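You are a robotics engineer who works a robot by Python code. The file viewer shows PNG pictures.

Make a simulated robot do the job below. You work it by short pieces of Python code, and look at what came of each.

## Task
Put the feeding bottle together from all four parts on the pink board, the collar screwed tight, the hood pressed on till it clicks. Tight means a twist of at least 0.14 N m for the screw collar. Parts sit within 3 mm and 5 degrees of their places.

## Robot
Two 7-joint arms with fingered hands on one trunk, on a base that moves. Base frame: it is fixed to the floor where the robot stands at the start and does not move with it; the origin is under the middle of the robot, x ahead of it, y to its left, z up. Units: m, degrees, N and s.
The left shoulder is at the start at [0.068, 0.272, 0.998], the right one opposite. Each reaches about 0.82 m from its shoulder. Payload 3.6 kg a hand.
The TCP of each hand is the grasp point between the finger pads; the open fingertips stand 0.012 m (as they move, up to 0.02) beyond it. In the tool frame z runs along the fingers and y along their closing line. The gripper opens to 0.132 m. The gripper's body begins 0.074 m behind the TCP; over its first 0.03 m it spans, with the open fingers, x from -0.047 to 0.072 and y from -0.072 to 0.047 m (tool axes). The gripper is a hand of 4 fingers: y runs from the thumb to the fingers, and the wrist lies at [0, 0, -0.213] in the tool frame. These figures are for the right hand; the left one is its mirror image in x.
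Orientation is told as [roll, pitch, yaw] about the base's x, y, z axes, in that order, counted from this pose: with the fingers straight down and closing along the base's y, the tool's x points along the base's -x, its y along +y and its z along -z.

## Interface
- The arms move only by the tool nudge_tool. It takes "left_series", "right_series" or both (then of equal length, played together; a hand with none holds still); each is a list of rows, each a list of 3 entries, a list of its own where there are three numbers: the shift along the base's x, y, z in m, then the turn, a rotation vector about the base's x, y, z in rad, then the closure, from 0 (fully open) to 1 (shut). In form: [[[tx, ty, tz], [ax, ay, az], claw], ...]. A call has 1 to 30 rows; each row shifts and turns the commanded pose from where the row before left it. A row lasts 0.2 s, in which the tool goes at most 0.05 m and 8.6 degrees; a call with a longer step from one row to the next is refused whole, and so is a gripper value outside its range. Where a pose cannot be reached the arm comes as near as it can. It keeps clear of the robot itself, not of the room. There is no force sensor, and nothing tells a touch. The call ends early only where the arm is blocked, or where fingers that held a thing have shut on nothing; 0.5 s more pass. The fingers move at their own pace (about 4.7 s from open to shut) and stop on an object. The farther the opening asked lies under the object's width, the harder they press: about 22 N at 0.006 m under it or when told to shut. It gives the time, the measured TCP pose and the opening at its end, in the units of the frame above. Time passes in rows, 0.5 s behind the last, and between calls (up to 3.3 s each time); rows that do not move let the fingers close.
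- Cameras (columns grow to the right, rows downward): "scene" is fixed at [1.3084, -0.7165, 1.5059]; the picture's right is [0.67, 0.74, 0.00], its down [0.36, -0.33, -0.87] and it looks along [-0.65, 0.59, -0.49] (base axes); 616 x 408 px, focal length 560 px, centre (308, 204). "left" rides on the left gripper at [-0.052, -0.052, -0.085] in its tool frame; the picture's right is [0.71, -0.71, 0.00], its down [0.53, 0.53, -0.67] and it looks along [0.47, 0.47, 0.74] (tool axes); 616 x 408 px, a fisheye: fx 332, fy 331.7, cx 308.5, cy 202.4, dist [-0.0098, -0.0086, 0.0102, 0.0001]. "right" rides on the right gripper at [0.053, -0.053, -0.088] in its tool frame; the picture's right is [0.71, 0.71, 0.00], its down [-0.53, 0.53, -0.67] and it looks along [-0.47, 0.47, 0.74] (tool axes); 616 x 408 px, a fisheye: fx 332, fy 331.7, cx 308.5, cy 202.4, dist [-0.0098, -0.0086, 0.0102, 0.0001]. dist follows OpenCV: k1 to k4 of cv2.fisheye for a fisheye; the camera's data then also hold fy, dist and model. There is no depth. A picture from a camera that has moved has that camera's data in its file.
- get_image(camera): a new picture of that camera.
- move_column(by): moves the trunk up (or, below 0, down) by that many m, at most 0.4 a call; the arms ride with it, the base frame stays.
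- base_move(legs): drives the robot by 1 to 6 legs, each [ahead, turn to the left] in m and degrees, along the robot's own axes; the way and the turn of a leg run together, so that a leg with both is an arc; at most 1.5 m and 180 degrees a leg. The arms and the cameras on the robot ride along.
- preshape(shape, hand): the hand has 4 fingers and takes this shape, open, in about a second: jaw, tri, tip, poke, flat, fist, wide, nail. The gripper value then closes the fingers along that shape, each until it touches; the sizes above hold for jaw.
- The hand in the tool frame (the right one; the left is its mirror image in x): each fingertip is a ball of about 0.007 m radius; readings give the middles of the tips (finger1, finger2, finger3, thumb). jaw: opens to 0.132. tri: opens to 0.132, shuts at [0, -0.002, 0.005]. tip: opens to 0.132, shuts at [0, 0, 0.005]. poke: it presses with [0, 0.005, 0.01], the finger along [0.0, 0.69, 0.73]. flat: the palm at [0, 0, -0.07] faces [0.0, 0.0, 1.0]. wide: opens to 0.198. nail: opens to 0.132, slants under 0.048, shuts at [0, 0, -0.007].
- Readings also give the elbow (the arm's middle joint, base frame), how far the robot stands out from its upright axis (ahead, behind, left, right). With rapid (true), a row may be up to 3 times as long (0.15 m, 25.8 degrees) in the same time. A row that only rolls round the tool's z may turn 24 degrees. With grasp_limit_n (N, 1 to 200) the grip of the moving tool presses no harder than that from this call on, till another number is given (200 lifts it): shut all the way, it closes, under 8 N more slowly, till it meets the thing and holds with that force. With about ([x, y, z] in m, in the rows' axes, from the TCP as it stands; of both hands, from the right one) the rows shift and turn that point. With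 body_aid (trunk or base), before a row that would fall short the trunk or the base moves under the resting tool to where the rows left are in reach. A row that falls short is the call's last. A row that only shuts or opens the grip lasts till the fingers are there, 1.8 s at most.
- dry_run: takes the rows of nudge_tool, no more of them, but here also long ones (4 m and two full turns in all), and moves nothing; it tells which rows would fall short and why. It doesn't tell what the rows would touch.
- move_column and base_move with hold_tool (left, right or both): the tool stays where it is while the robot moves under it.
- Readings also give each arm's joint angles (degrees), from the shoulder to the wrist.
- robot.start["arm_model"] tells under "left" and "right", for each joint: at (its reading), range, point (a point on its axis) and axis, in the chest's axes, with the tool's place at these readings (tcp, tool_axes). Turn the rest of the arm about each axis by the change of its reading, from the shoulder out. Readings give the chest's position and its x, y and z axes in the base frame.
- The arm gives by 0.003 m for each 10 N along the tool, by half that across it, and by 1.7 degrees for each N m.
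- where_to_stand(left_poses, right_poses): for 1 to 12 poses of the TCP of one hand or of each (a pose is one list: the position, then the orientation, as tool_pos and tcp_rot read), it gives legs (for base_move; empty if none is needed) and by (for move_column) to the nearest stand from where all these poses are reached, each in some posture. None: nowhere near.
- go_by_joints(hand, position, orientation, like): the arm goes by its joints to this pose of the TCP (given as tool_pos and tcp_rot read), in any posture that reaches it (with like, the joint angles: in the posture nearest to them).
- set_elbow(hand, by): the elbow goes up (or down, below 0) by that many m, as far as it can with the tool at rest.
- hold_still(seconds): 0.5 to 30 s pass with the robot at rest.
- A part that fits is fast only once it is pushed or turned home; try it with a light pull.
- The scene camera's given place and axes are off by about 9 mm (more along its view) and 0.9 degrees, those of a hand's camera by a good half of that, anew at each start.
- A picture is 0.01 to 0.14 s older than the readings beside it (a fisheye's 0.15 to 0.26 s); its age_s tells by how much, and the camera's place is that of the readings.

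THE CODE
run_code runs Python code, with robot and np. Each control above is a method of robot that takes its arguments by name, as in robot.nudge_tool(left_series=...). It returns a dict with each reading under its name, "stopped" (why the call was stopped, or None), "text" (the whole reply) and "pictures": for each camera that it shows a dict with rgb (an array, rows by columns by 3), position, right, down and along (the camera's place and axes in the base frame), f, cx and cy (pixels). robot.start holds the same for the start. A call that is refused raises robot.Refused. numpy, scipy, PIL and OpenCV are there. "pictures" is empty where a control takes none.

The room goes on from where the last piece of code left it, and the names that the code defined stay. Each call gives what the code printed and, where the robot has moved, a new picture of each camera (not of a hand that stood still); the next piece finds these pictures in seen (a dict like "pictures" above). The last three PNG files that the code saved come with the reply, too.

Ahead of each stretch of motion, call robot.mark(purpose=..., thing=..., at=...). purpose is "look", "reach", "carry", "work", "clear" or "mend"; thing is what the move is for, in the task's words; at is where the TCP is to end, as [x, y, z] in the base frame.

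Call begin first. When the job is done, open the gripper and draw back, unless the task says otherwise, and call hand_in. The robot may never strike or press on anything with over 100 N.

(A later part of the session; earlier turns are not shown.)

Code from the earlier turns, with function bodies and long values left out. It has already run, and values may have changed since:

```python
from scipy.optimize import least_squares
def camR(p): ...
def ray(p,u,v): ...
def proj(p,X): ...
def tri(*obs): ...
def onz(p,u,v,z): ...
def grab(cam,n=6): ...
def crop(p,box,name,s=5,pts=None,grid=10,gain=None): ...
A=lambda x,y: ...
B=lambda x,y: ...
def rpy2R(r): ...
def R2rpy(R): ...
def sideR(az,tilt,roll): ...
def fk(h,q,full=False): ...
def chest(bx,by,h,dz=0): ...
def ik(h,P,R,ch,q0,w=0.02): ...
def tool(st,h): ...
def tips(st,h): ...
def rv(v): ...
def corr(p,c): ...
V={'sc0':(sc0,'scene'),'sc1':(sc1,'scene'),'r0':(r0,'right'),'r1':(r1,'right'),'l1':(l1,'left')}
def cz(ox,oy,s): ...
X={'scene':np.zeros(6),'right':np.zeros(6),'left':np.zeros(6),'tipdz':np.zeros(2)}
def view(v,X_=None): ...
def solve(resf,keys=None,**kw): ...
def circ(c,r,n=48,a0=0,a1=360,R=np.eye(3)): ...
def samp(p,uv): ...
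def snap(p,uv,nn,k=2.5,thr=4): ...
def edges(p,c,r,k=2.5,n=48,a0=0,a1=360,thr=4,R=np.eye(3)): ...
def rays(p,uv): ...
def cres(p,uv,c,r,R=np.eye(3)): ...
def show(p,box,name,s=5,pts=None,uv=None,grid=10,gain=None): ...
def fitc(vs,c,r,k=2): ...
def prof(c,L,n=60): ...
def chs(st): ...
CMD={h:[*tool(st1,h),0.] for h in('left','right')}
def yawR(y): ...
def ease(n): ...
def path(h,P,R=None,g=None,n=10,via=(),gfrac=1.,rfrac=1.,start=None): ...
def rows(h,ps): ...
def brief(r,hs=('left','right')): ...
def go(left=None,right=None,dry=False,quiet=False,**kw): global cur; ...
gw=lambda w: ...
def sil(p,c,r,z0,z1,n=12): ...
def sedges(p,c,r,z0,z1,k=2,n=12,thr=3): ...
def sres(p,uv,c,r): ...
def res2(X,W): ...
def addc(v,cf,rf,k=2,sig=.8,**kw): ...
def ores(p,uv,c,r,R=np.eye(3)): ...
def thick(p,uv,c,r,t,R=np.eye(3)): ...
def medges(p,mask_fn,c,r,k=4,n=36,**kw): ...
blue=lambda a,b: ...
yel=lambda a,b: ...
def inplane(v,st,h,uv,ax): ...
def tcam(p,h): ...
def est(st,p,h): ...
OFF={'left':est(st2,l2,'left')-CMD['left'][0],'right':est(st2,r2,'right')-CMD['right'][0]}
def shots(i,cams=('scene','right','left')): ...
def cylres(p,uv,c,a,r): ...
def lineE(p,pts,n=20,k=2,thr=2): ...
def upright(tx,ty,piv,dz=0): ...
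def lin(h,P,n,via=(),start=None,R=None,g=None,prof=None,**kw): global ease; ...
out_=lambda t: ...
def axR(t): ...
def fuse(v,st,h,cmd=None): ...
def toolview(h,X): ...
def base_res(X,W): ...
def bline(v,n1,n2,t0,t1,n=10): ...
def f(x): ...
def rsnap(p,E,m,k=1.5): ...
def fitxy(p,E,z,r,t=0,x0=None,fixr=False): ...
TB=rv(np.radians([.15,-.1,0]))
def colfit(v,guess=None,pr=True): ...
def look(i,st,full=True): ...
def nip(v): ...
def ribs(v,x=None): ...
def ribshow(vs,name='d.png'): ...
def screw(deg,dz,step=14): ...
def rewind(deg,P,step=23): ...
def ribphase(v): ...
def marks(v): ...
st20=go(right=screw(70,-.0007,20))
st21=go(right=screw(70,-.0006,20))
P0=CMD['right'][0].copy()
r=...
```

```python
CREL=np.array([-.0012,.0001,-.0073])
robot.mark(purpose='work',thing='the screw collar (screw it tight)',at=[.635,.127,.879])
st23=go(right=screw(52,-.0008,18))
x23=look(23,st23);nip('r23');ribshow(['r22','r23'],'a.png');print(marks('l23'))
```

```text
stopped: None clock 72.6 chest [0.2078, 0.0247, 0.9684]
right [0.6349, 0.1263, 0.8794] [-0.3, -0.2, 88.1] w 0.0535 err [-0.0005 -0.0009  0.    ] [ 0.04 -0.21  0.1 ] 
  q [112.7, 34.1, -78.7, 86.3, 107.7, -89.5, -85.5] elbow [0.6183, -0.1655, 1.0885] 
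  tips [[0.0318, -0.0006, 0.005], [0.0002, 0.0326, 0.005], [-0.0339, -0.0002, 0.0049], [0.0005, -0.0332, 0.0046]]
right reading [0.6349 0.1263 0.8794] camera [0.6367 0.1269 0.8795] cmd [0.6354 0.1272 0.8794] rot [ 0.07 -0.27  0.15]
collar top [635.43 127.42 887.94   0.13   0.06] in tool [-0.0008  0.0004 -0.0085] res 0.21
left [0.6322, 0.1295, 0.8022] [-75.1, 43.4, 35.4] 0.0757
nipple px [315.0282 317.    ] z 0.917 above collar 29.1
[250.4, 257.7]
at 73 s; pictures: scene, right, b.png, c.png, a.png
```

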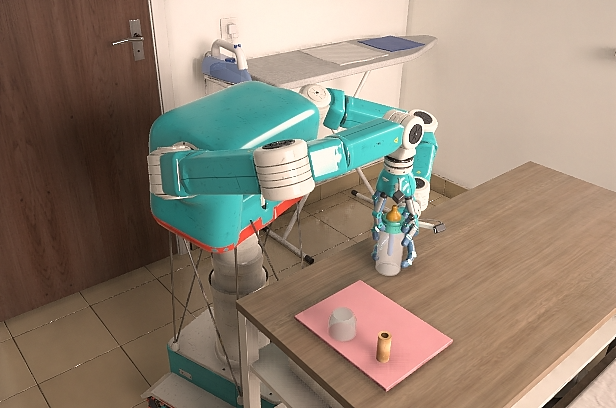

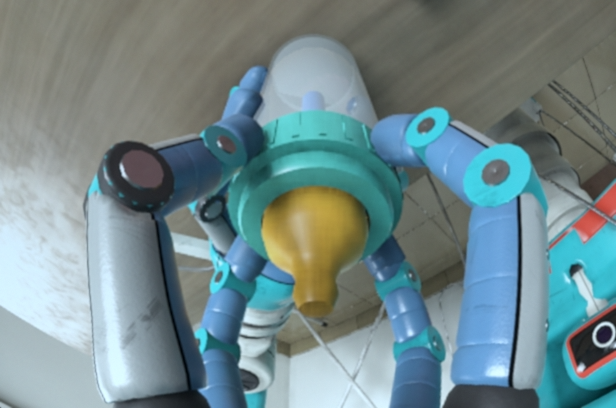

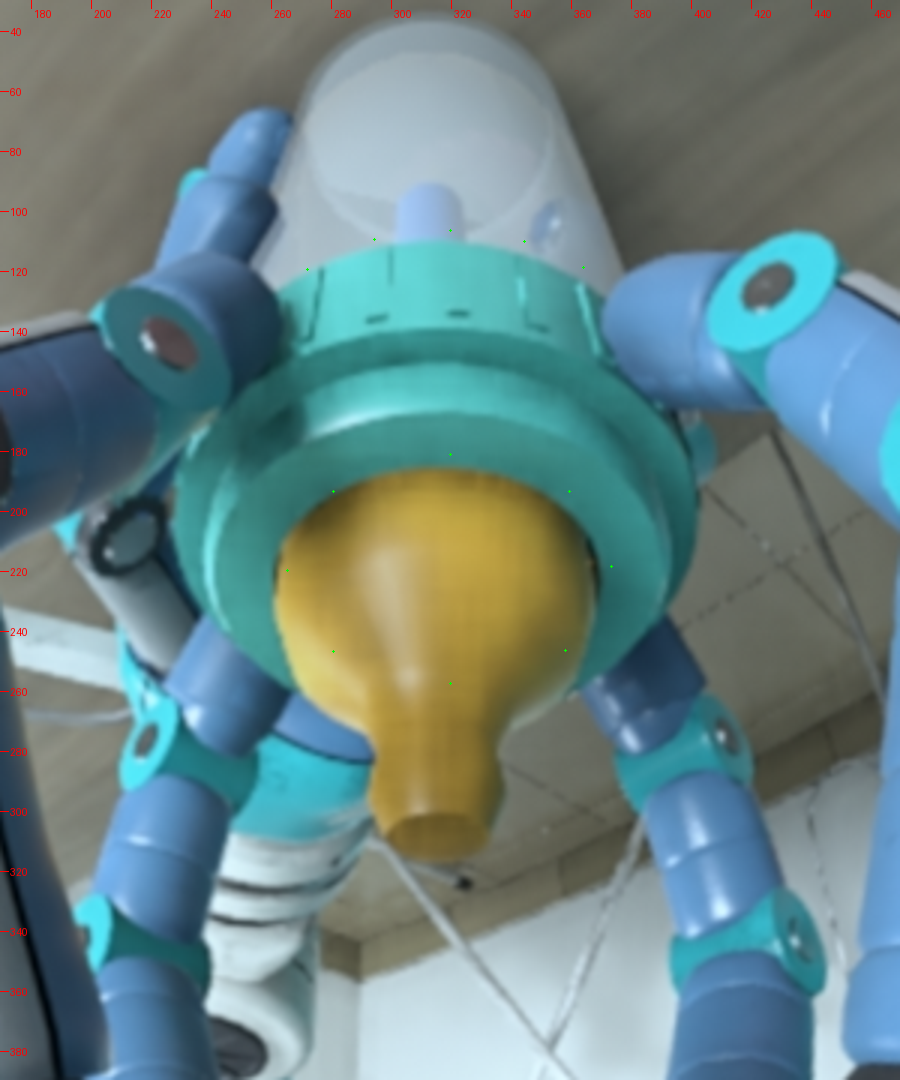

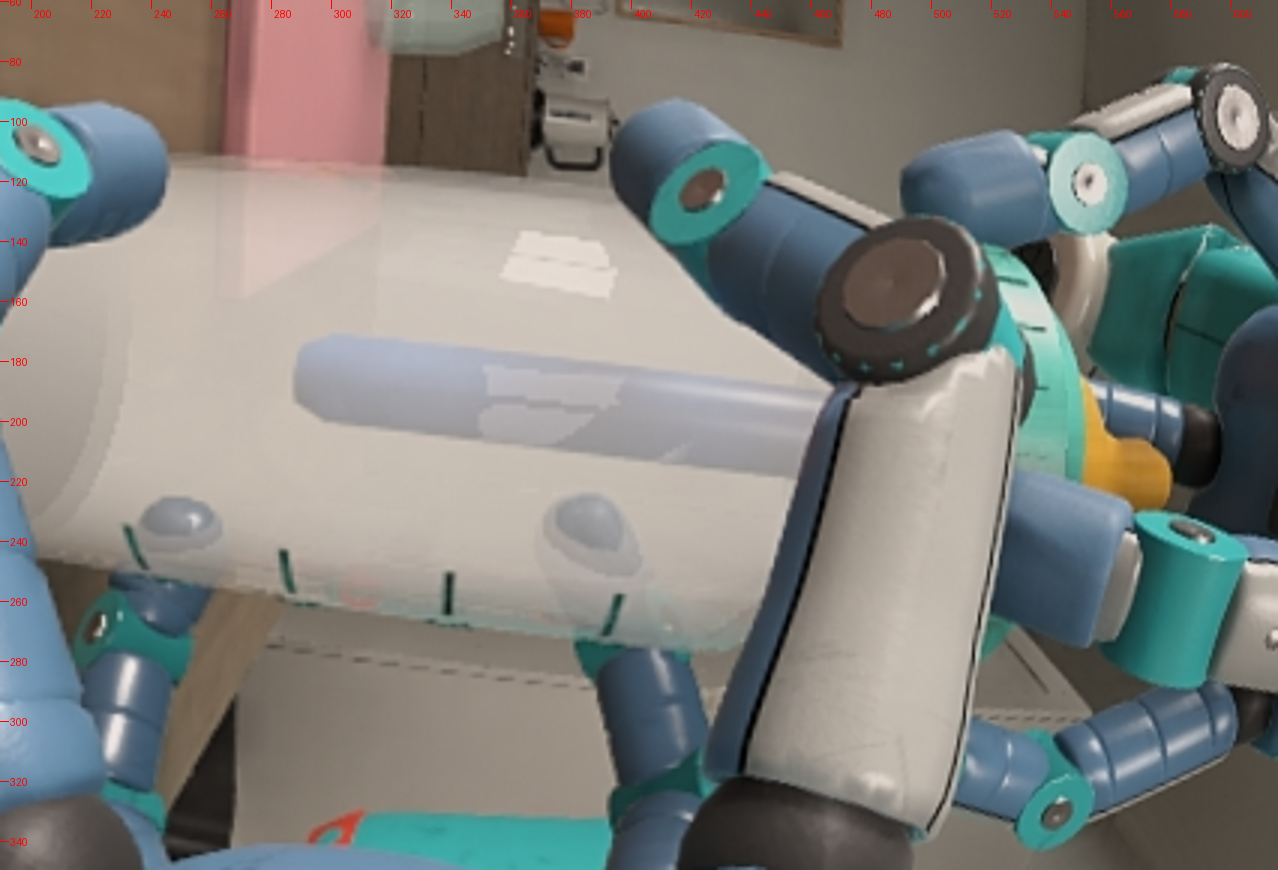

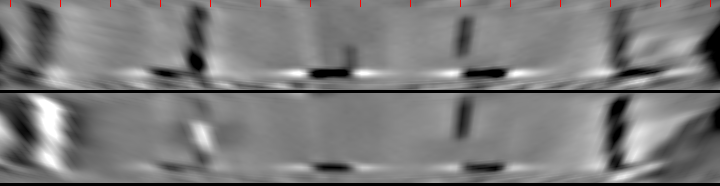

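```python
st24=go(right=screw(52,-.0008,18))
x24=look(24,st24);nip('r24');ribshow(['r22','r23','r24'],'a.png');print(marks('l24'))
```

```text
stopped: None clock 73.9 chest [0.2075, 0.0246, 0.9687]
right [0.6331, 0.1265, 0.8796] [-0.4, -0.3, 37.2] w 0.0536 err [-0.0013 -0.0011  0.001 ] [-0.29 -0.38  1.2 ] 
  q [116.3, 34.4, -83.8, 86.4, 111.4, -86.1, -35.7] elbow [0.609, -0.1626, 1.1047] 
  tips [[0.0318, -0.0006, 0.005], [0.0002, 0.0326, 0.005], [-0.0339, -0.0002, 0.0049], [0.0005, -0.0332, 0.0046]]
right reading [0.6331 0.1265 0.8796] camera [0.6329 0.1269 0.8798] cmd [0.6344 0.1276 0.8786] rot [-0.29 -0.37  1.19]
collar top [632.78 128.1  887.82  -0.79   0.79] in tool [-0.0007  0.0012 -0.0081] res 0.19
left [0.6321, 0.1283, 0.802] [-74.8, 43.2, 34.4] 0.0756
nipple px [316.5643 304.5   ] z 0.913 above collar 25.2
[247.8, 256.1]
at 74 s; pictures: scene, right, b.png, c.png, a.png
```

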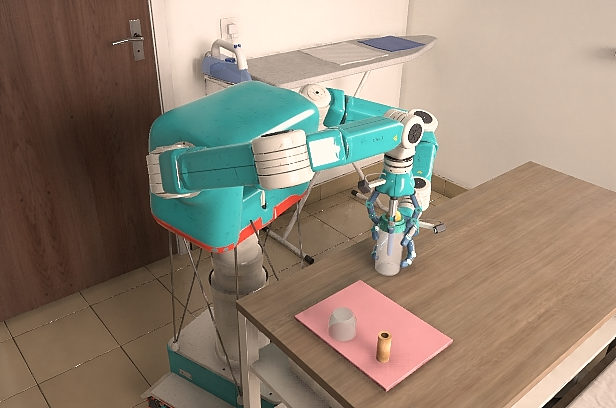

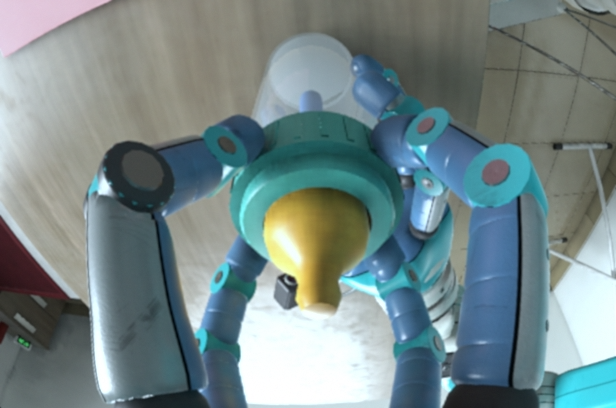

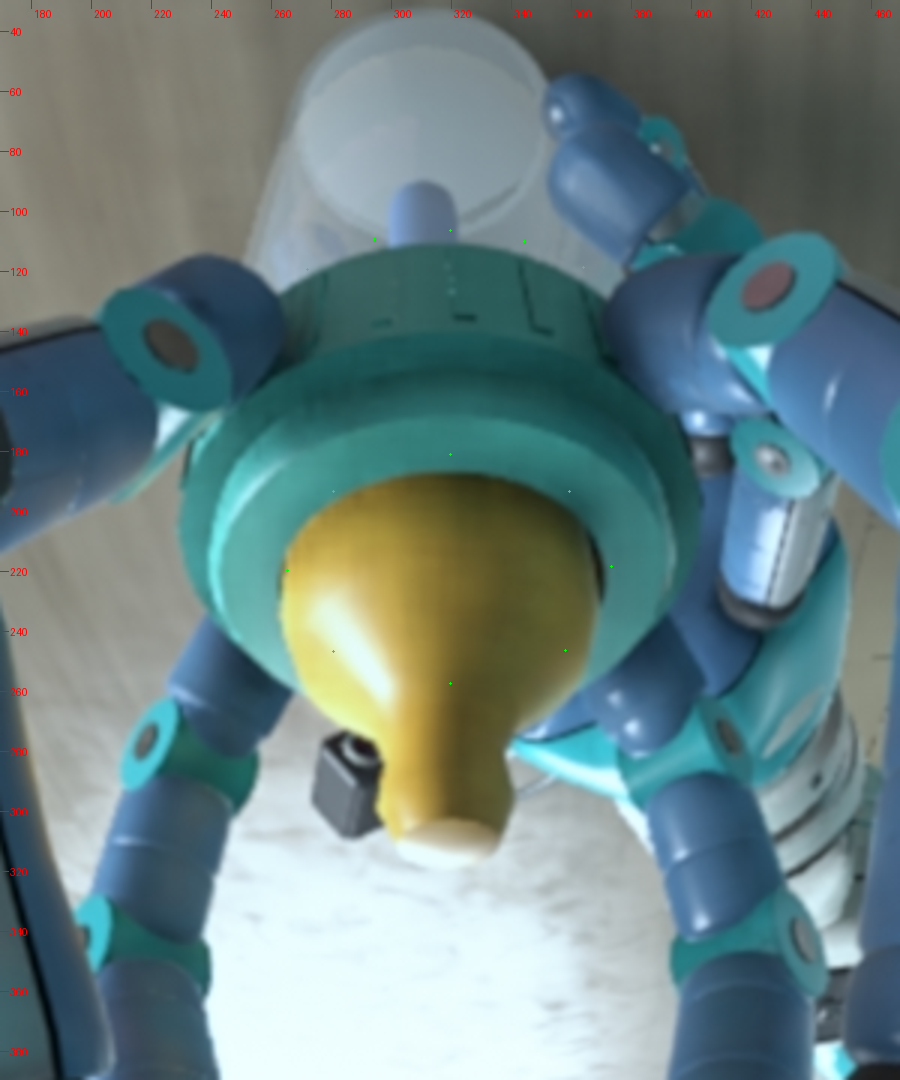

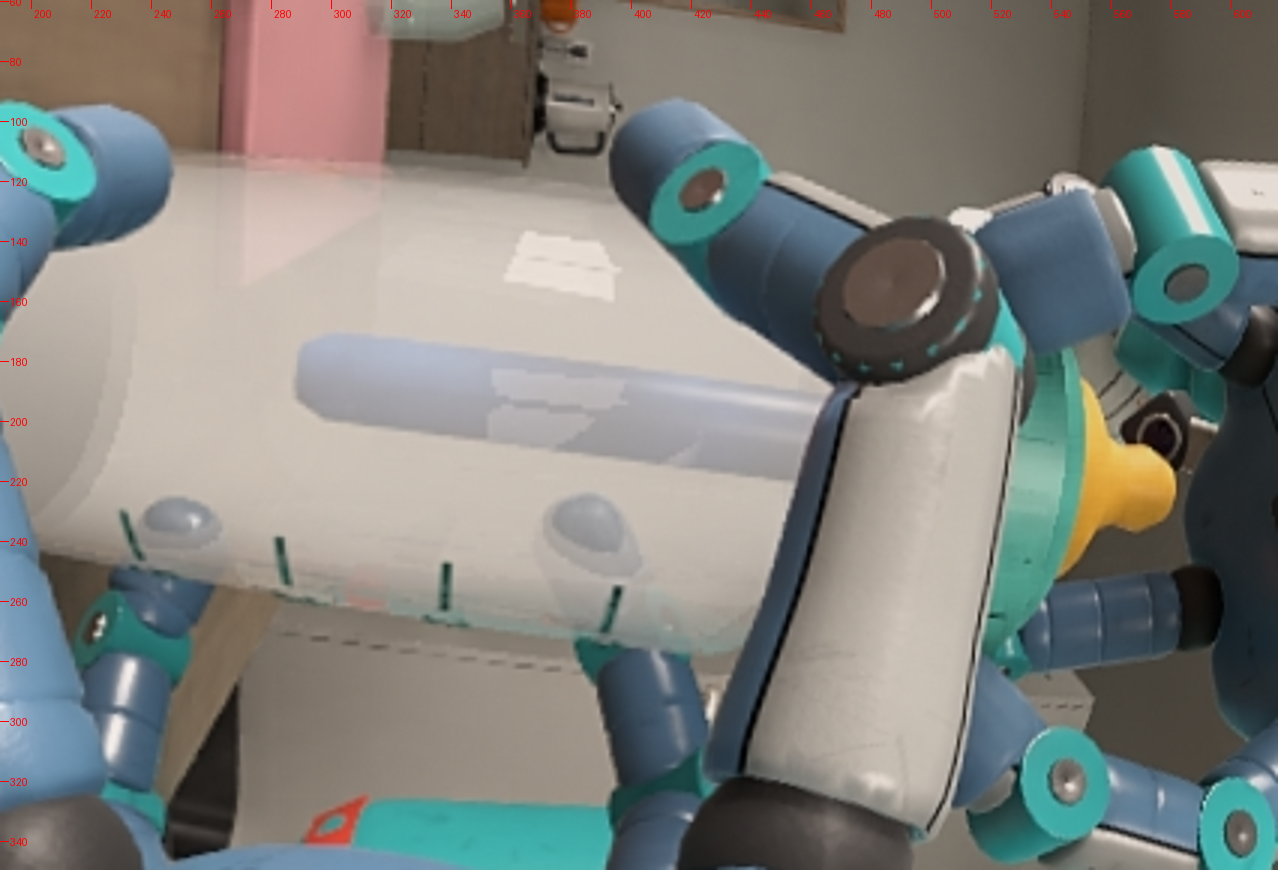

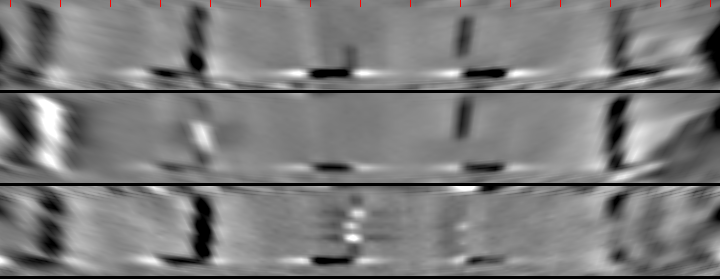

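```python
robot.mark(purpose='clear',thing='the screw collar',at=[.634,.127,.88])
P0=CMD['right'][0].copy()
r=go(right=path('right',P0+[0,0,.0005],g=gw(.071),n=1)*2,quiet=True);print(r['right_width'],r['left_tool_pos'],r['left_tcp_rot'],r['right_tcp_rot'])
shots('25a');fuse('r25a',r,'right',False);x25=colfit('r25a');print(marks('l25a'))
if r['right_width']>.064:
    Ph=np.r_[X['htop'][:2],.7825]
    robot.mark(purpose='reach',thing='the hood',at=list(Ph))
    pr=path('right',Ph-[-.0009,-.0005,.0007],TB@yawR(10),n=16,via=[P0+[0,0,.09],P0+[0,0,.14],Ph+[0,0,.18],Ph+[0,0,.1]])
    print([(round(float(np.linalg.norm(q[0][:2]-P0[:2])),3),round(float(np.linalg.norm(q[0][:2]-Ph[:2])),3),round(float(q[0][2]),3)) for q in pr])
    st25=go(right=pr)
    shots(25);est(st25,V['r25'][0],'right');P25,R25=fuse('r25',st25,'right',False);fuse('l25',st25,'left',False)
    crop(view('r25'),(170,60,470,330),'b.png',4,pts=np.r_[prof(X['htop'],[(.0275,.7565),(.0275,.785),(.0196,.8027)]),tips(st25,'right')])
    crop(view('l25'),(280,0,420,110),'c.png',7)
```

```text
0.0707 [0.6332, 0.1297, 0.8036] [-75.0, 43.3, 35.4] [-0.4, -0.1, 35.9]
collar top [635.05 126.48 887.42   6.26  -1.18] in tool [-0.0005 -0.0003 -0.008 ] res 0.29
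[249.3, 257.1]
[(0.0, 0.25, 0.892), (0.001, 0.249, 0.91), (0.005, 0.244, 0.932), (0.02, 0.229, 0.955), (0.048, 0.202, 0.967), (0.08, 0.169, 0.969), (0.114, 0.136, 0.963), (0.148, 0.102, 0.952), (0.179, 0.071, 0.935), (0.206, 0.044, 0.914), (0.227, 0.023, 0.889), (0.24, 0.01, 0.862), (0.247, 0.003, 0.835), (0.249, 0.001, 0.812), (0.25, 0.001, 0.794), (0.25, 0.001, 0.782)]
stopped: None clock 79.3 chest [0.2075, 0.0243, 0.9699]
right [0.7247, -0.1065, 0.781] [-0.1, -0.3, 9.9] w 0.0707 err [ 0.0001 -0.0013 -0.0008] [-0.2  -0.21 -0.1 ] 
  q [99.5, 69.3, -90.8, 104.6, 100.9, -76.4, -29.3] elbow [0.6007, -0.3644, 1.0569] 
  tips [[0.0414, -0.0001, 0.0054], [0.0007, 0.0417, 0.0054], [-0.0423, 0.0002, 0.0048], [-0.0002, -0.042, 0.0052]]
right reading [ 0.7247 -0.1065  0.781 ] camera [ 0.7242 -0.1058  0.7815] cmd [ 0.7246 -0.1052  0.7818] rot [-0.07 -0.21 -0.13]
at 79 s; pictures: scene, right, b.png, c.png
```

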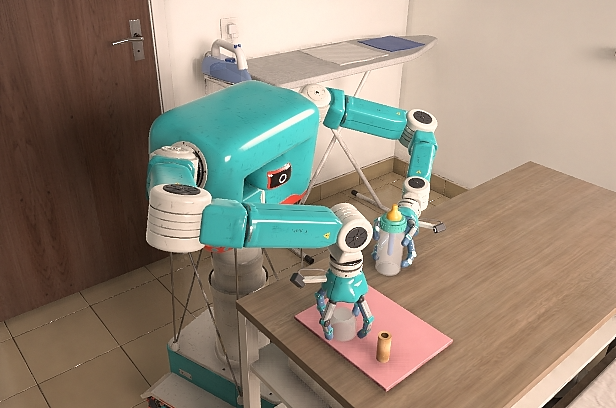

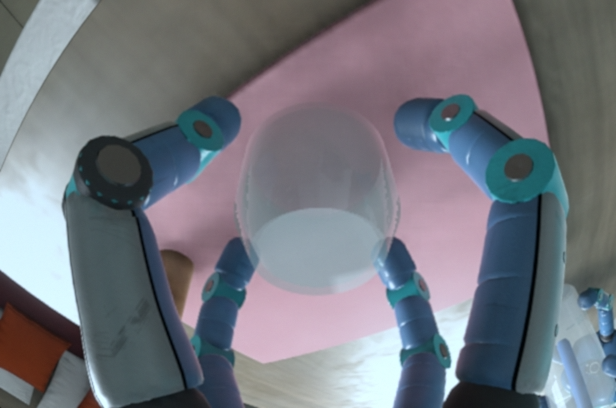

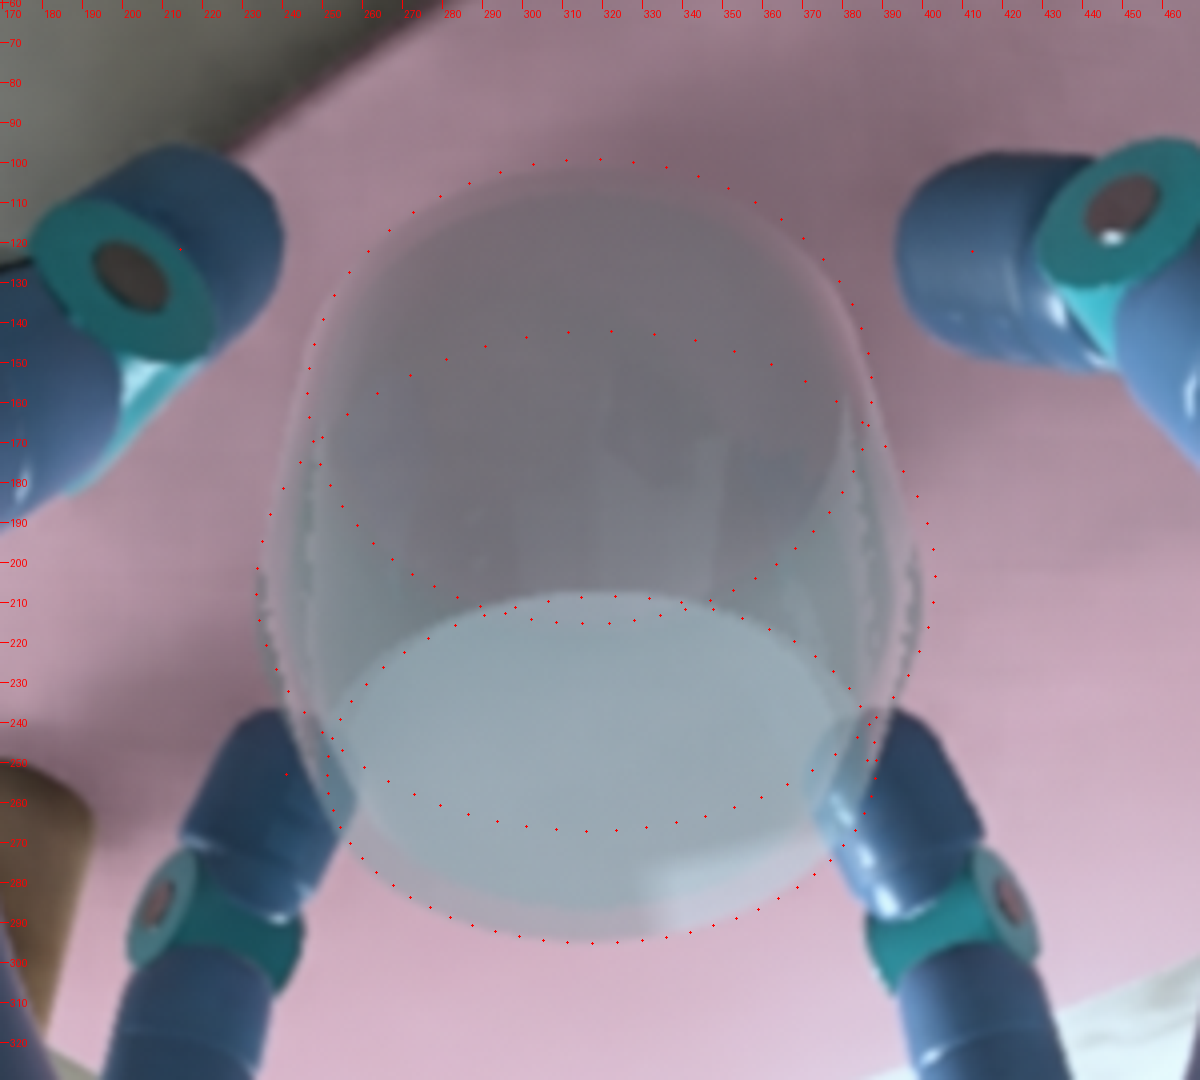

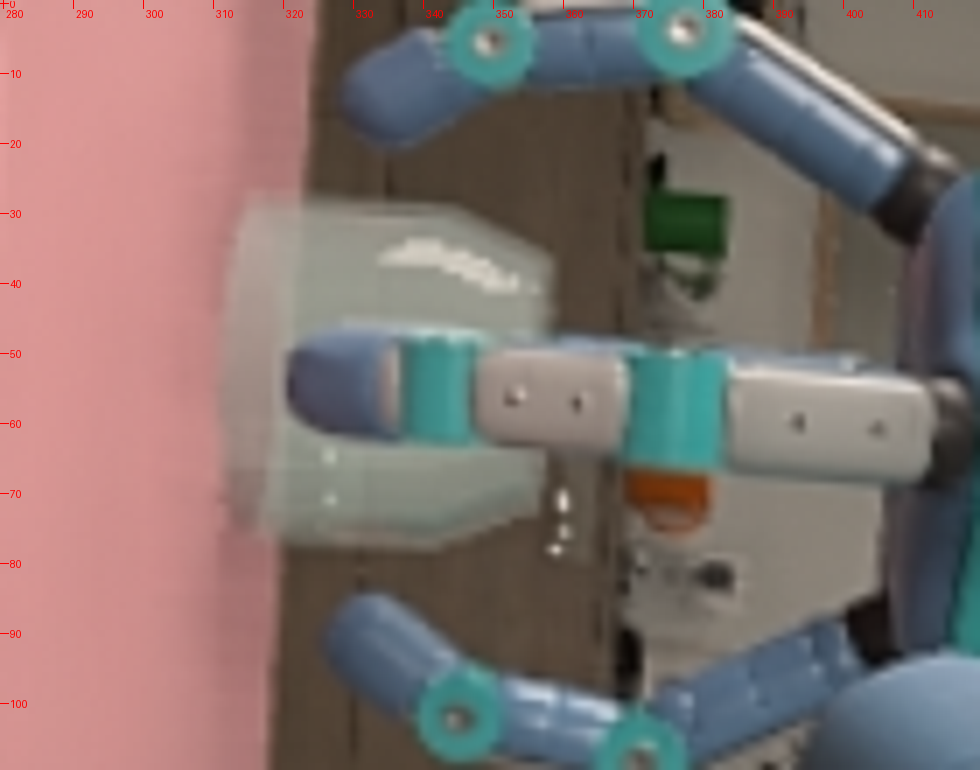

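```python
p=view('l25');E=np.r_[lineE(p,[(248,112),(320,114),(390,120)]),lineE(p,[(205,247),(300,263),(420,277)],30)]
s=least_squares(lambda x:cylres(p,E,np.r_[x[:2],803]/1e3,np.r_[x[2:]/57.3,1],.0287),[634,129,0,0.],loss='cauchy',f_scale=.3);print('bottle from left',s.x)
pc=prof([.6348,.1275],[(.0287,.8635),(.0287,.8815),(.0235,.8875)])
crop(view('sc25'),(360,195,430,280),'a.png',11,pts=pc)
crop(p,(490,120,616,300),'c.png',6,pts=prof([.634,.128],[(.0287,.8815),(.0235,.8875),(.0045,.917)]))
crop(view('r25a'),(190,80,440,340),'b.png',4,pts=prof([.6348,.1268],[(.0287,.8635),(.0287,.8815),(.0235,.8875),(.0171,.8875)]))
```

```text
bottle from left [634.431  127.5782  -0.4462   1.4633]
at 79 s; pictures: a.png, c.png, b.png
```

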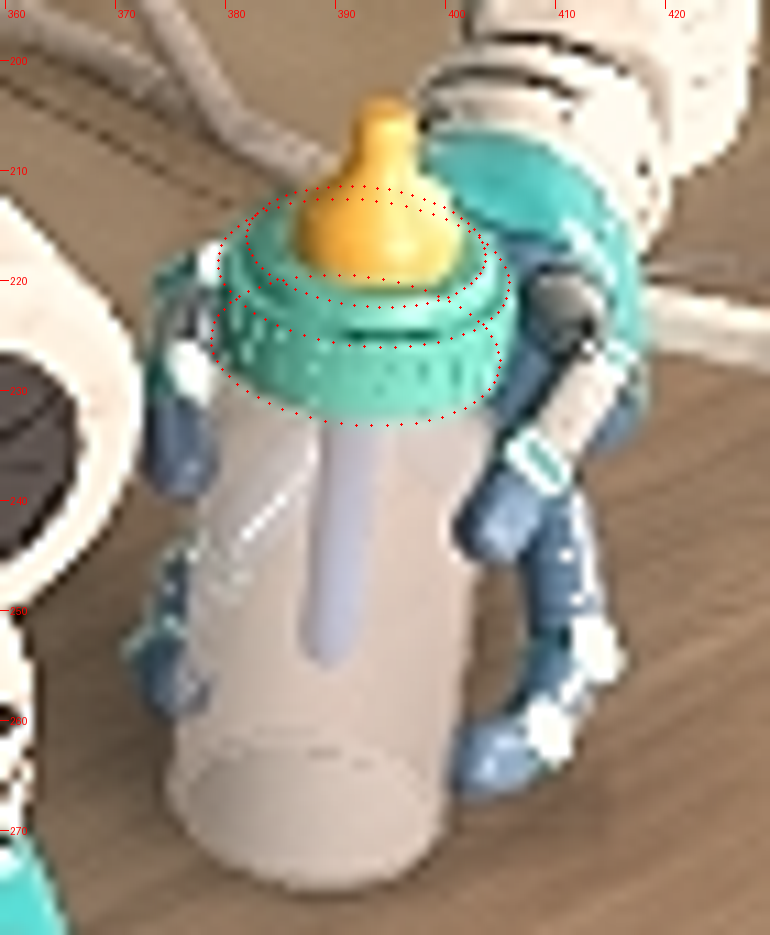

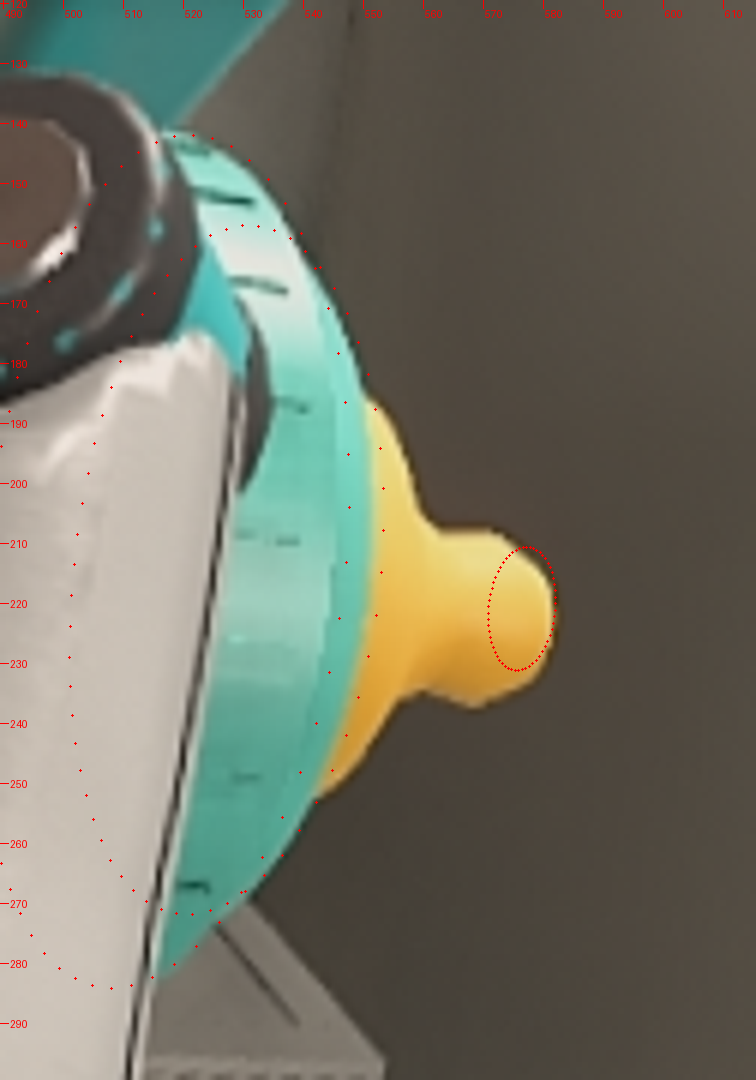

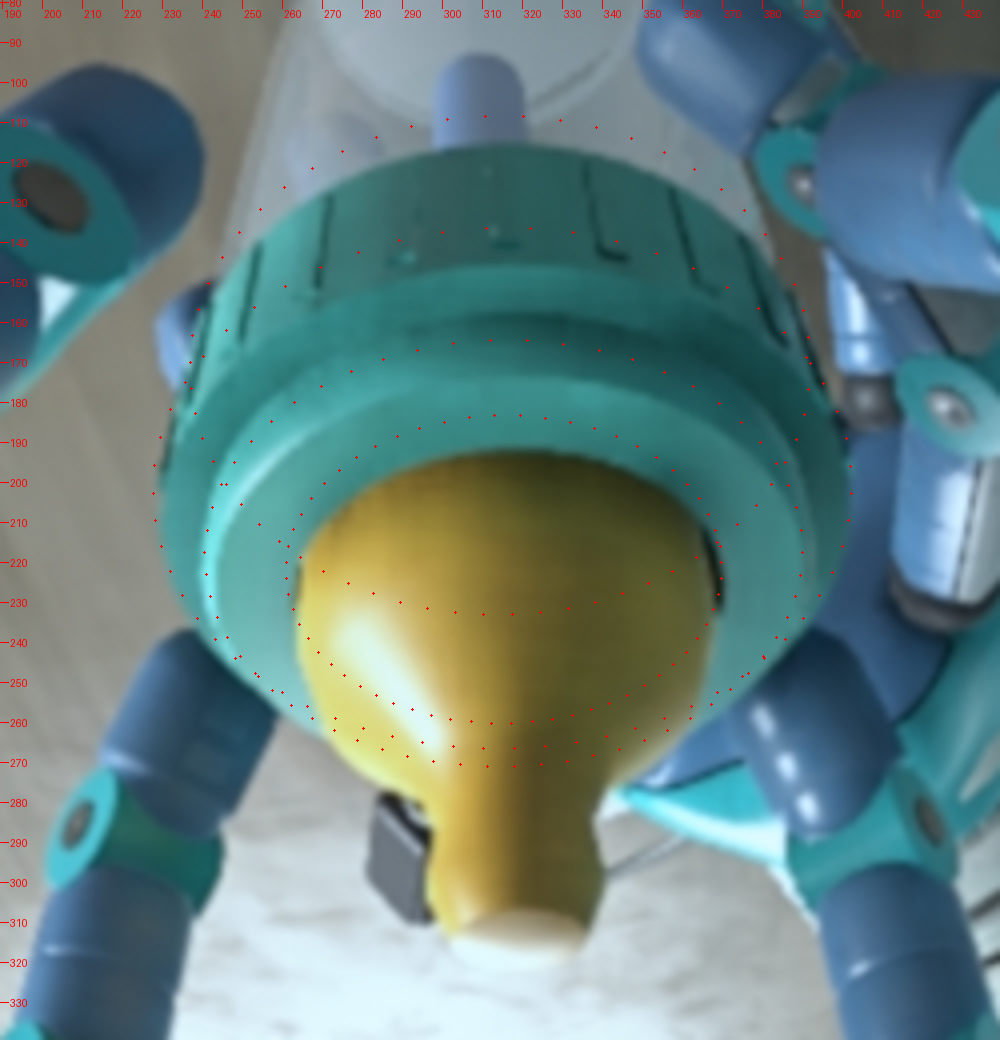

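```python
x25=colfit('r25a',np.array([634.8,129.6,887.5,0,1.]))
r=go(right=path('right',CMD['right'][0]+[-.0003,.0004,.001],g=1,n=1)*2,grasp_limit_n=20)
shots('25b',('right',));fuse('r25b',r,'right',False)
if .044<r['right_width']<.056:
    PLc,RLc=upright(-.4,1.2,np.array([.628,.152,.749]))
    Pa=np.array([.6355,.127,.94])
    robot.mark(purpose='carry',thing='the hood, onto the collar',at=[.6355,.127,.907])
    P0=CMD['right'][0].copy()
    pr=path('right',Pa-OFF['right'],TB@yawR(20),n=16,via=[P0+[0,0,.11],P0+[0,0,.21],Pa+[0,0,.08],Pa+[0,0,.05]])
    print([(round(float(np.linalg.norm(q[0][:2]-Pa[:2])),3),round(float(q[0][2]),3)) for q in pr])
    st26=go(path('left',PLc,RLc,n=16),pr)
    shots(26);est(st26,V['r26'][0],'right');P26,R26=fuse('r26',st26,'right',False);fuse('l26',st26,'left',False)
    crop(view('sc26'),(365,180,425,245),'a.png',14)
    crop(view('r26'),(190,60,440,310),'b.png',4,gain=1)
    crop(view('l26'),(490,110,616,320),'c.png',5)
```

```text
collar top [634.63 129.59 887.54  -0.98   1.17] in tool [-0.002   0.0024 -0.0082] res 0.19
stopped: None clock 80.2 chest [0.2075, 0.0243, 0.9699]
right [0.7223, -0.1061, 0.7822] [-0.1, -0.2, 10.0] w 0.0516 err [-0.002  -0.0013 -0.0006] [-0.21 -0.11 -0.  ] 
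  q [99.6, 69.3, -90.7, 104.6, 101.1, -76.6, -29.4] elbow [0.6007, -0.3644, 1.0569] 
  tips [[0.0334, -0.0003, 0.0052], [0.0001, 0.0341, 0.0052], [-0.0325, -0.0003, 0.0051], [-0.0001, -0.0307, 0.0049]]
[(0.248, 0.795), (0.248, 0.812), (0.246, 0.834), (0.242, 0.86), (0.233, 0.887), (0.217, 0.914), (0.194, 0.938), (0.167, 0.958), (0.136, 0.972), (0.105, 0.983), (0.074, 0.988), (0.045, 0.988), (0.02, 0.982), (0.004, 0.967), (0.001, 0.95), (0.001, 0.939)]
stopped: None clock 83.9 chest [0.2058, 0.0242, 0.9688]
left [0.6323, 0.1284, 0.8031] [-73.6, 43.2, 36.4] w 0.0755 err [-0.0031 -0.0017  0.0033] [-0.18 -0.   -0.09] 
  q [73.3, 50.9, -77.6, 108.0, -16.1, 8.3, -46.3] elbow [0.3658, 0.5371, 0.9135] 
  tips [[-0.0452, -0.0006, 0.0048], [-0.0004, 0.0426, 0.0048], [0.0441, -0.0003, 0.0051], [-0.0001, -0.0468, 0.0054]]
right [0.6352, 0.1268, 0.9393] [-0.3, -0.1, 19.8] w 0.0493 err [-0.0012 -0.0007  0.0008] [-0.4 -0.1 -0.2] 
  q [122.3, 35.0, -83.1, 80.9, 117.1, -91.2, -21.9] elbow [0.5963, -0.1598, 1.1378] 
  tips [[0.0307, -0.0009, 0.0035], [0.0, 0.0326, 0.0049], [-0.0308, -0.0001, 0.0043], [-0.0005, -0.0287, 0.0047]]
right reading [0.6352 0.1268 0.9393] camera [0.6356 0.1258 0.9399] cmd [0.6364 0.1275 0.9385] rot [-0.37 -0.05 -0.21]
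at 84 s; pictures: scene, right, a.png, b.png, c.png
```

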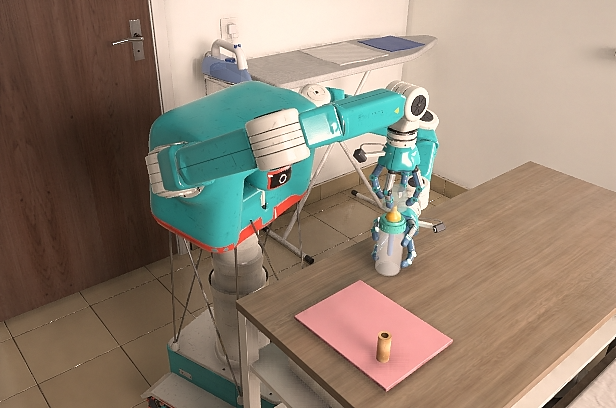

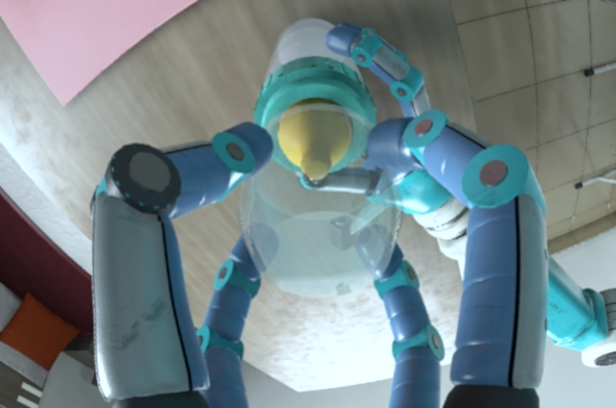

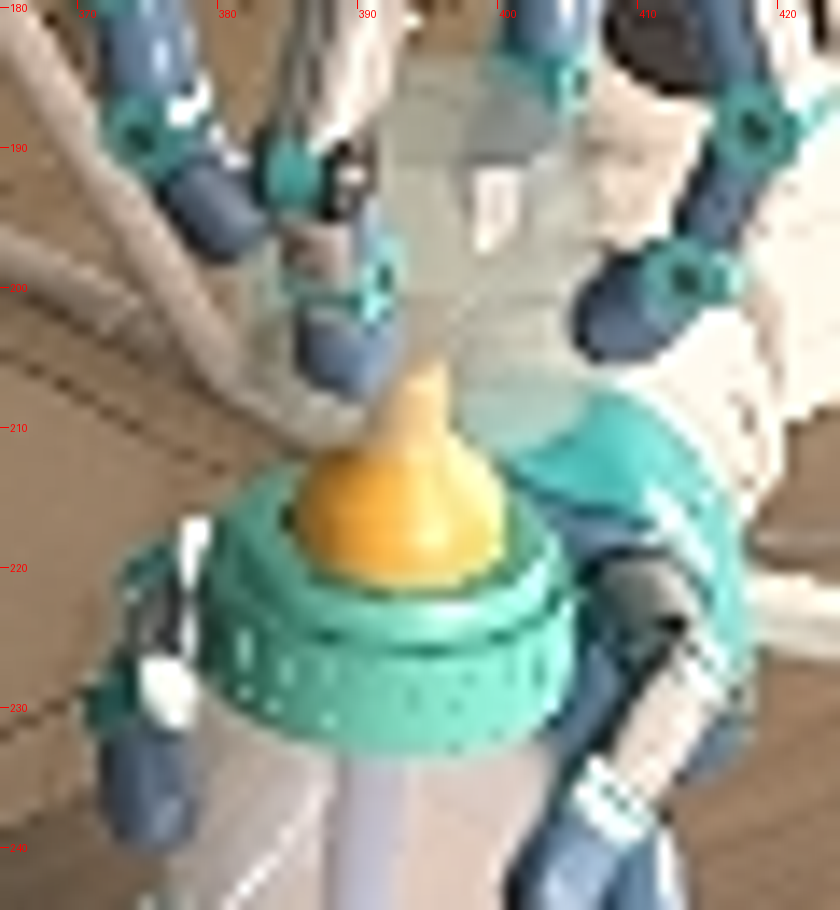

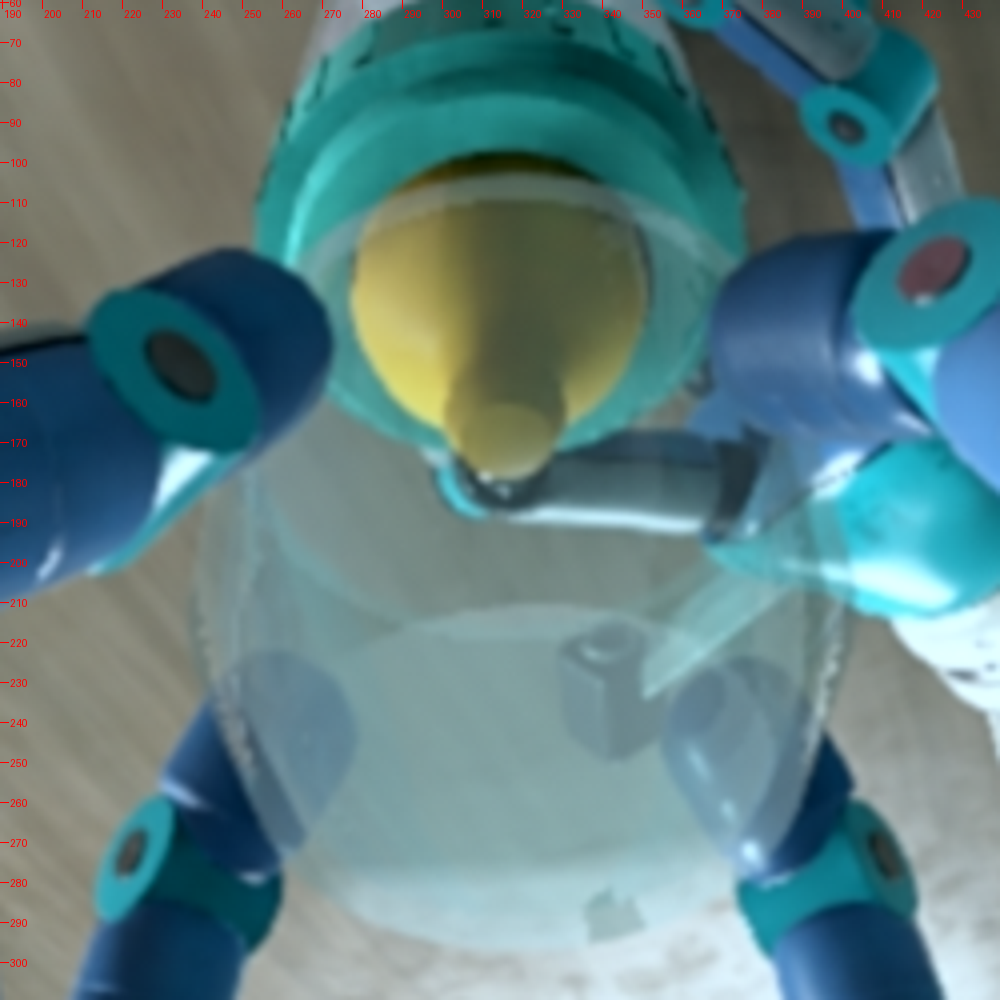

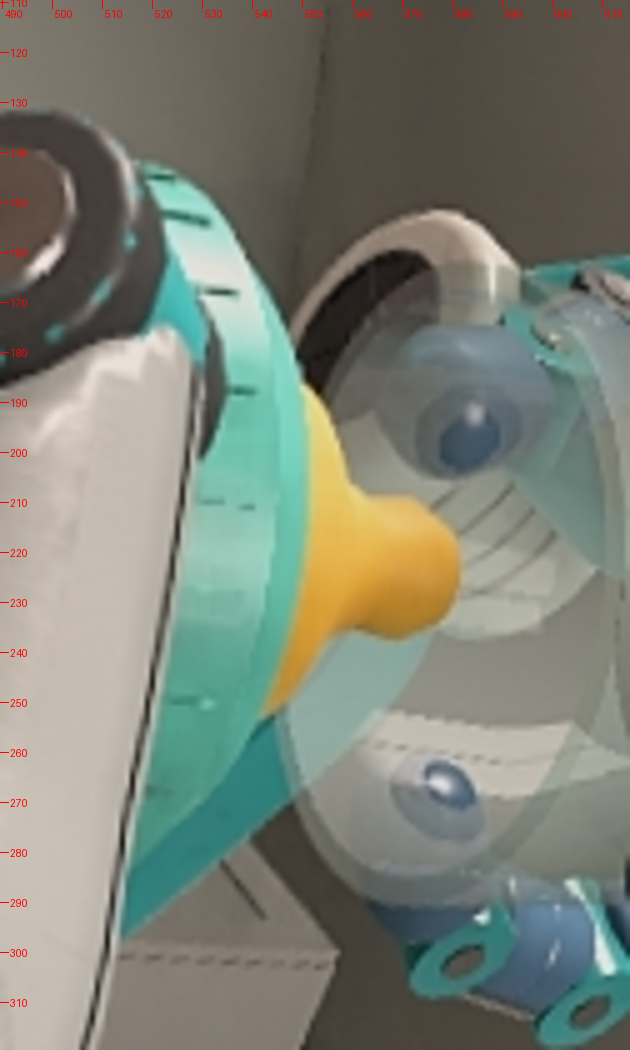

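```python
x26=colfit('r26',np.array([635.2,126.5,887.,0,0]))
# hood dims from the picture on the board
p=view('r25');c=cz(170,60,4);m=np.array(c(590,400))
Ho=rsnap(p,[c(*u) for u in[(590,168),(440,205),(740,205),(345,300),(835,300)]],m,2)
Hi=rsnap(p,[c(*u) for u in[(590,193),(450,225),(730,225),(360,320),(815,320),(325,420),(845,420)]],m,2)
Ht=rsnap(p,[c(*u) for u in[(595,943),(450,912),(745,912),(600,590),(450,630),(750,630)]],np.array(c(600,770)),2)
s=least_squares(lambda x:np.r_[cres(p,Ho,[x[0],x[1],.7565],x[2]),cres(p,Hi,[x[0],x[1],.7565],x[3]),cres(p,Ht,[x[0],x[1],x[4]],x[5])],[.7237,-.1057,.027,.025,.8027,.0196],x_scale=1e-3,loss='soft_l1');print('hood',s.x,s.fun.round(1));HD=s.x
p=view('r26');c=cz(190,60,4);m=np.array(c(520,400))
Ho=rsnap(p,[c(*u) for u in[(515,172),(400,194),(630,195),(325,240),(700,238)]],m,1.5)
Hi=rsnap(p,[c(*u) for u in[(515,198),(400,220),(625,222),(330,275),(695,265),(300,555),(370,605)]],m,1.5)
Ht=rsnap(p,[c(*u) for u in[(525,948),(400,928),(660,925),(525,603),(420,620),(640,622)]],np.array(c(525,775)),1.5)
def hoodfit(p,x0):
    def f(x):
        R=axR(x[3:]);c0=x[:3]/1e3;return np.r_[cres(p,Ho,c0,HD[2],R),cres(p,Hi,c0,HD[3],R),cres(p,Ht,c0+R[:,2]*(HD[4]-.7565),HD[5],R),(x[2]-x0[2])/.7]
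    s=least_squares(f,x0,loss='soft_l1');print('hood bottom',s.x,s.fun.round(1));return s.x
h26=hoodfit(p,np.r_[P26*1e3-[0,0,25.5],0,0])
pl_=view('l26');d=cz(490,110,5)
E1=np.array([d(*u) for u in[(480,263),(375,315),(280,720),(300,815),(365,895),(420,905),(530,830),(605,650),(620,520)]])
s=least_squares(lambda x:cres(pl_,E1,x/1e3,HD[2]),[635,128,914.]);print('left hood',s.x,s.fun.round(1))
E2=np.array([d(*u) for u in[(150,160),(225,210),(285,330),(306,480),(285,640),(235,770),(150,850)]]);E2=rsnap(pl_,E2,np.array(d(100,500)),2)
s=least_squares(lambda x:cres(pl_,E2,x/1e3,.0287),[635,128,881.]);print('left collar',s.x,s.fun.round(1))
E=np.r_[lineE(pl_,[(248,112),(320,114),(390,120)]),lineE(pl_,[(205,247),(300,263),(420,277)],30)]
s=least_squares(lambda x:cylres(pl_,E,np.r_[x[:2],803]/1e3,np.r_[x[2:]/57.3,1],.0287),[634,129,0,0.],loss='cauchy',f_scale=.3);print('bottle from left',s.x)
crop(p,(190,40,440,310),'b.png',4,pts=np.r_[prof(x26/1e3,[(.0287,x26[2]/1e3-.0241),(.0287,x26[2]/1e3-.006),(.0235,x26[2]/1e3)]),circ(h26[:3]/1e3,HD[2])])
```

```text
collar top [634.77 125.87 890.31  -1.1   -0.12] in tool [0.0008 0.0001 0.0493] res 0.29
hood [ 0.7243 -0.1056  0.0272  0.0248  0.8024  0.0195] [ 0.2 -0.2 -0.4  1.  -0.4 -0.6 -0.4  0.1  1.7  1.7 -0.9 -0.4 -0.1 -0.3  0.3 -1.9  0.3  0.9]
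hood bottom [635.4024 127.4648 915.4388  -1.6223   0.0712] [-0.9 -0.4 -1.1  0.2  0.1 -0.   0.3 -0.8  2.3 -0.2 -2.7 -3.1  0.1  0.4  0.1  0.2 -0.5  1.3  1.9]
left hood [634.0502 128.7073 913.9618] [ 0.7 -0.5 -0.8  0.1  0.3  0.4 -0.  -0.9 -0.1]
left collar [634.7637 125.697  882.9978] [ 2.2 -3.4 -0.6  1.7  2.2  0.8 -1.6]
bottle from left [634.9678 126.6743   0.9515   2.2833]
at 84 s; pictures: b.png
```

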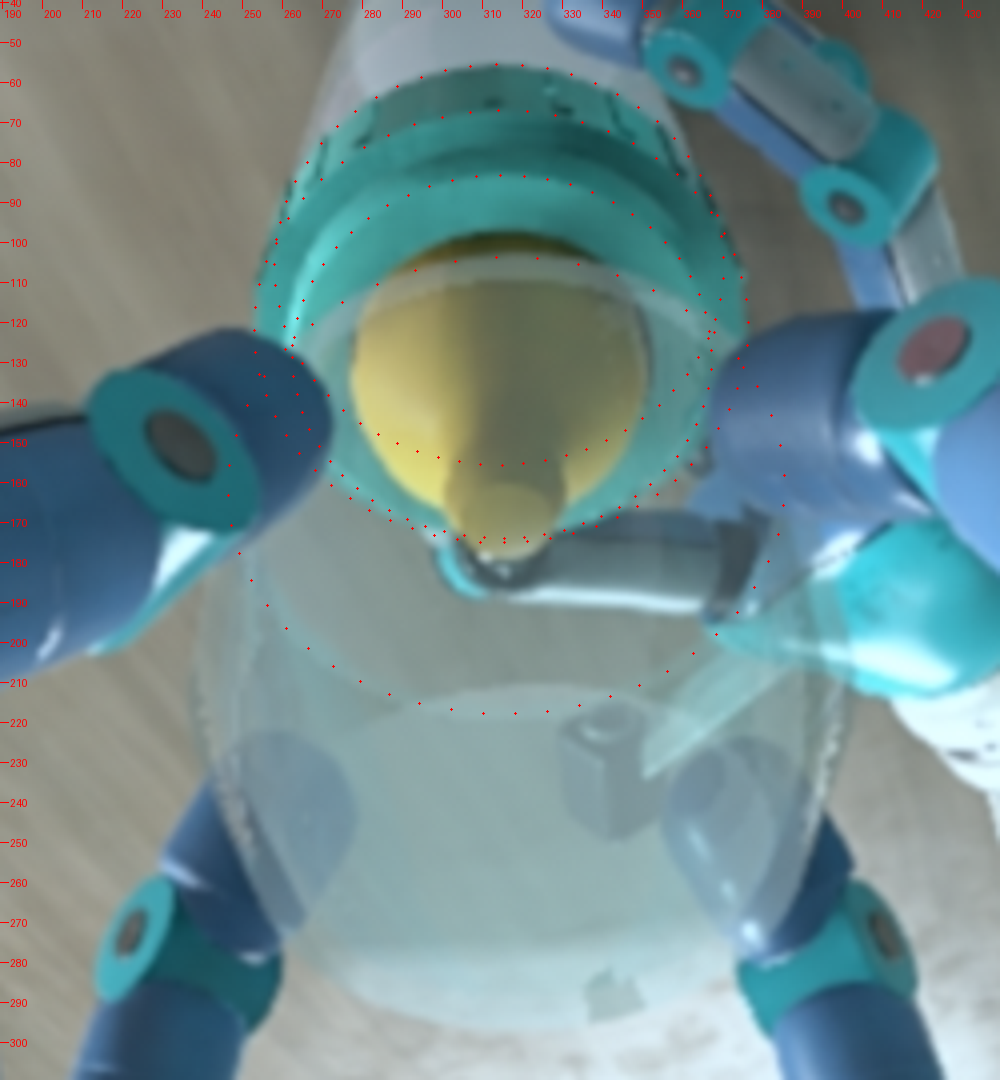

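```python
def botfit(v,name=None):
    p=view(v);E=np.r_[lineE(p,[(248,112),(320,114),(390,120)],30,3),lineE(p,[(205,246),(300,263),(420,278)],40,3)]
    s=least_squares(lambda x:cylres(p,E,np.r_[x[:2],803]/1e3,np.r_[x[2:]/57.3,1],.0287),[634,128,0,0.],loss='cauchy',f_scale=.3);print(v,'bottle from left',s.x,np.median(abs(s.fun)))
    if name: show(p,(170,90,490,300),name,4,uv=E,gain=1)
botfit('l5');botfit('l25');botfit('l26','a.png')
p=view('r26')
Es=np.r_[lineE(p,[(276,37),(268,62)],8,3),lineE(p,[(356,63),(360,75)],4,3)]
pbb=prof([.6355,.1274],[(.0257,.75),(.0287,.755),(.0287,.8635),(.0287,.8815),(.0235,.8875)])
crop(p,(240,0,400,130),'b.png',6,pts=pbb,gain=1)
crop(view('sc26'),(360,195,430,280),'c.png',11,pts=pbb)
```

```text
l5 bottle from left [634.6668 128.2385   0.1934   0.9511] 0.2518281238669528
l25 bottle from left [634.4031 127.3503  -0.2936   2.1548] 0.28802426561627026
l26 bottle from left [634.9665 126.2855   0.5661   2.2671] 0.24638653342841885
at 84 s; pictures: a.png, b.png, c.png
```

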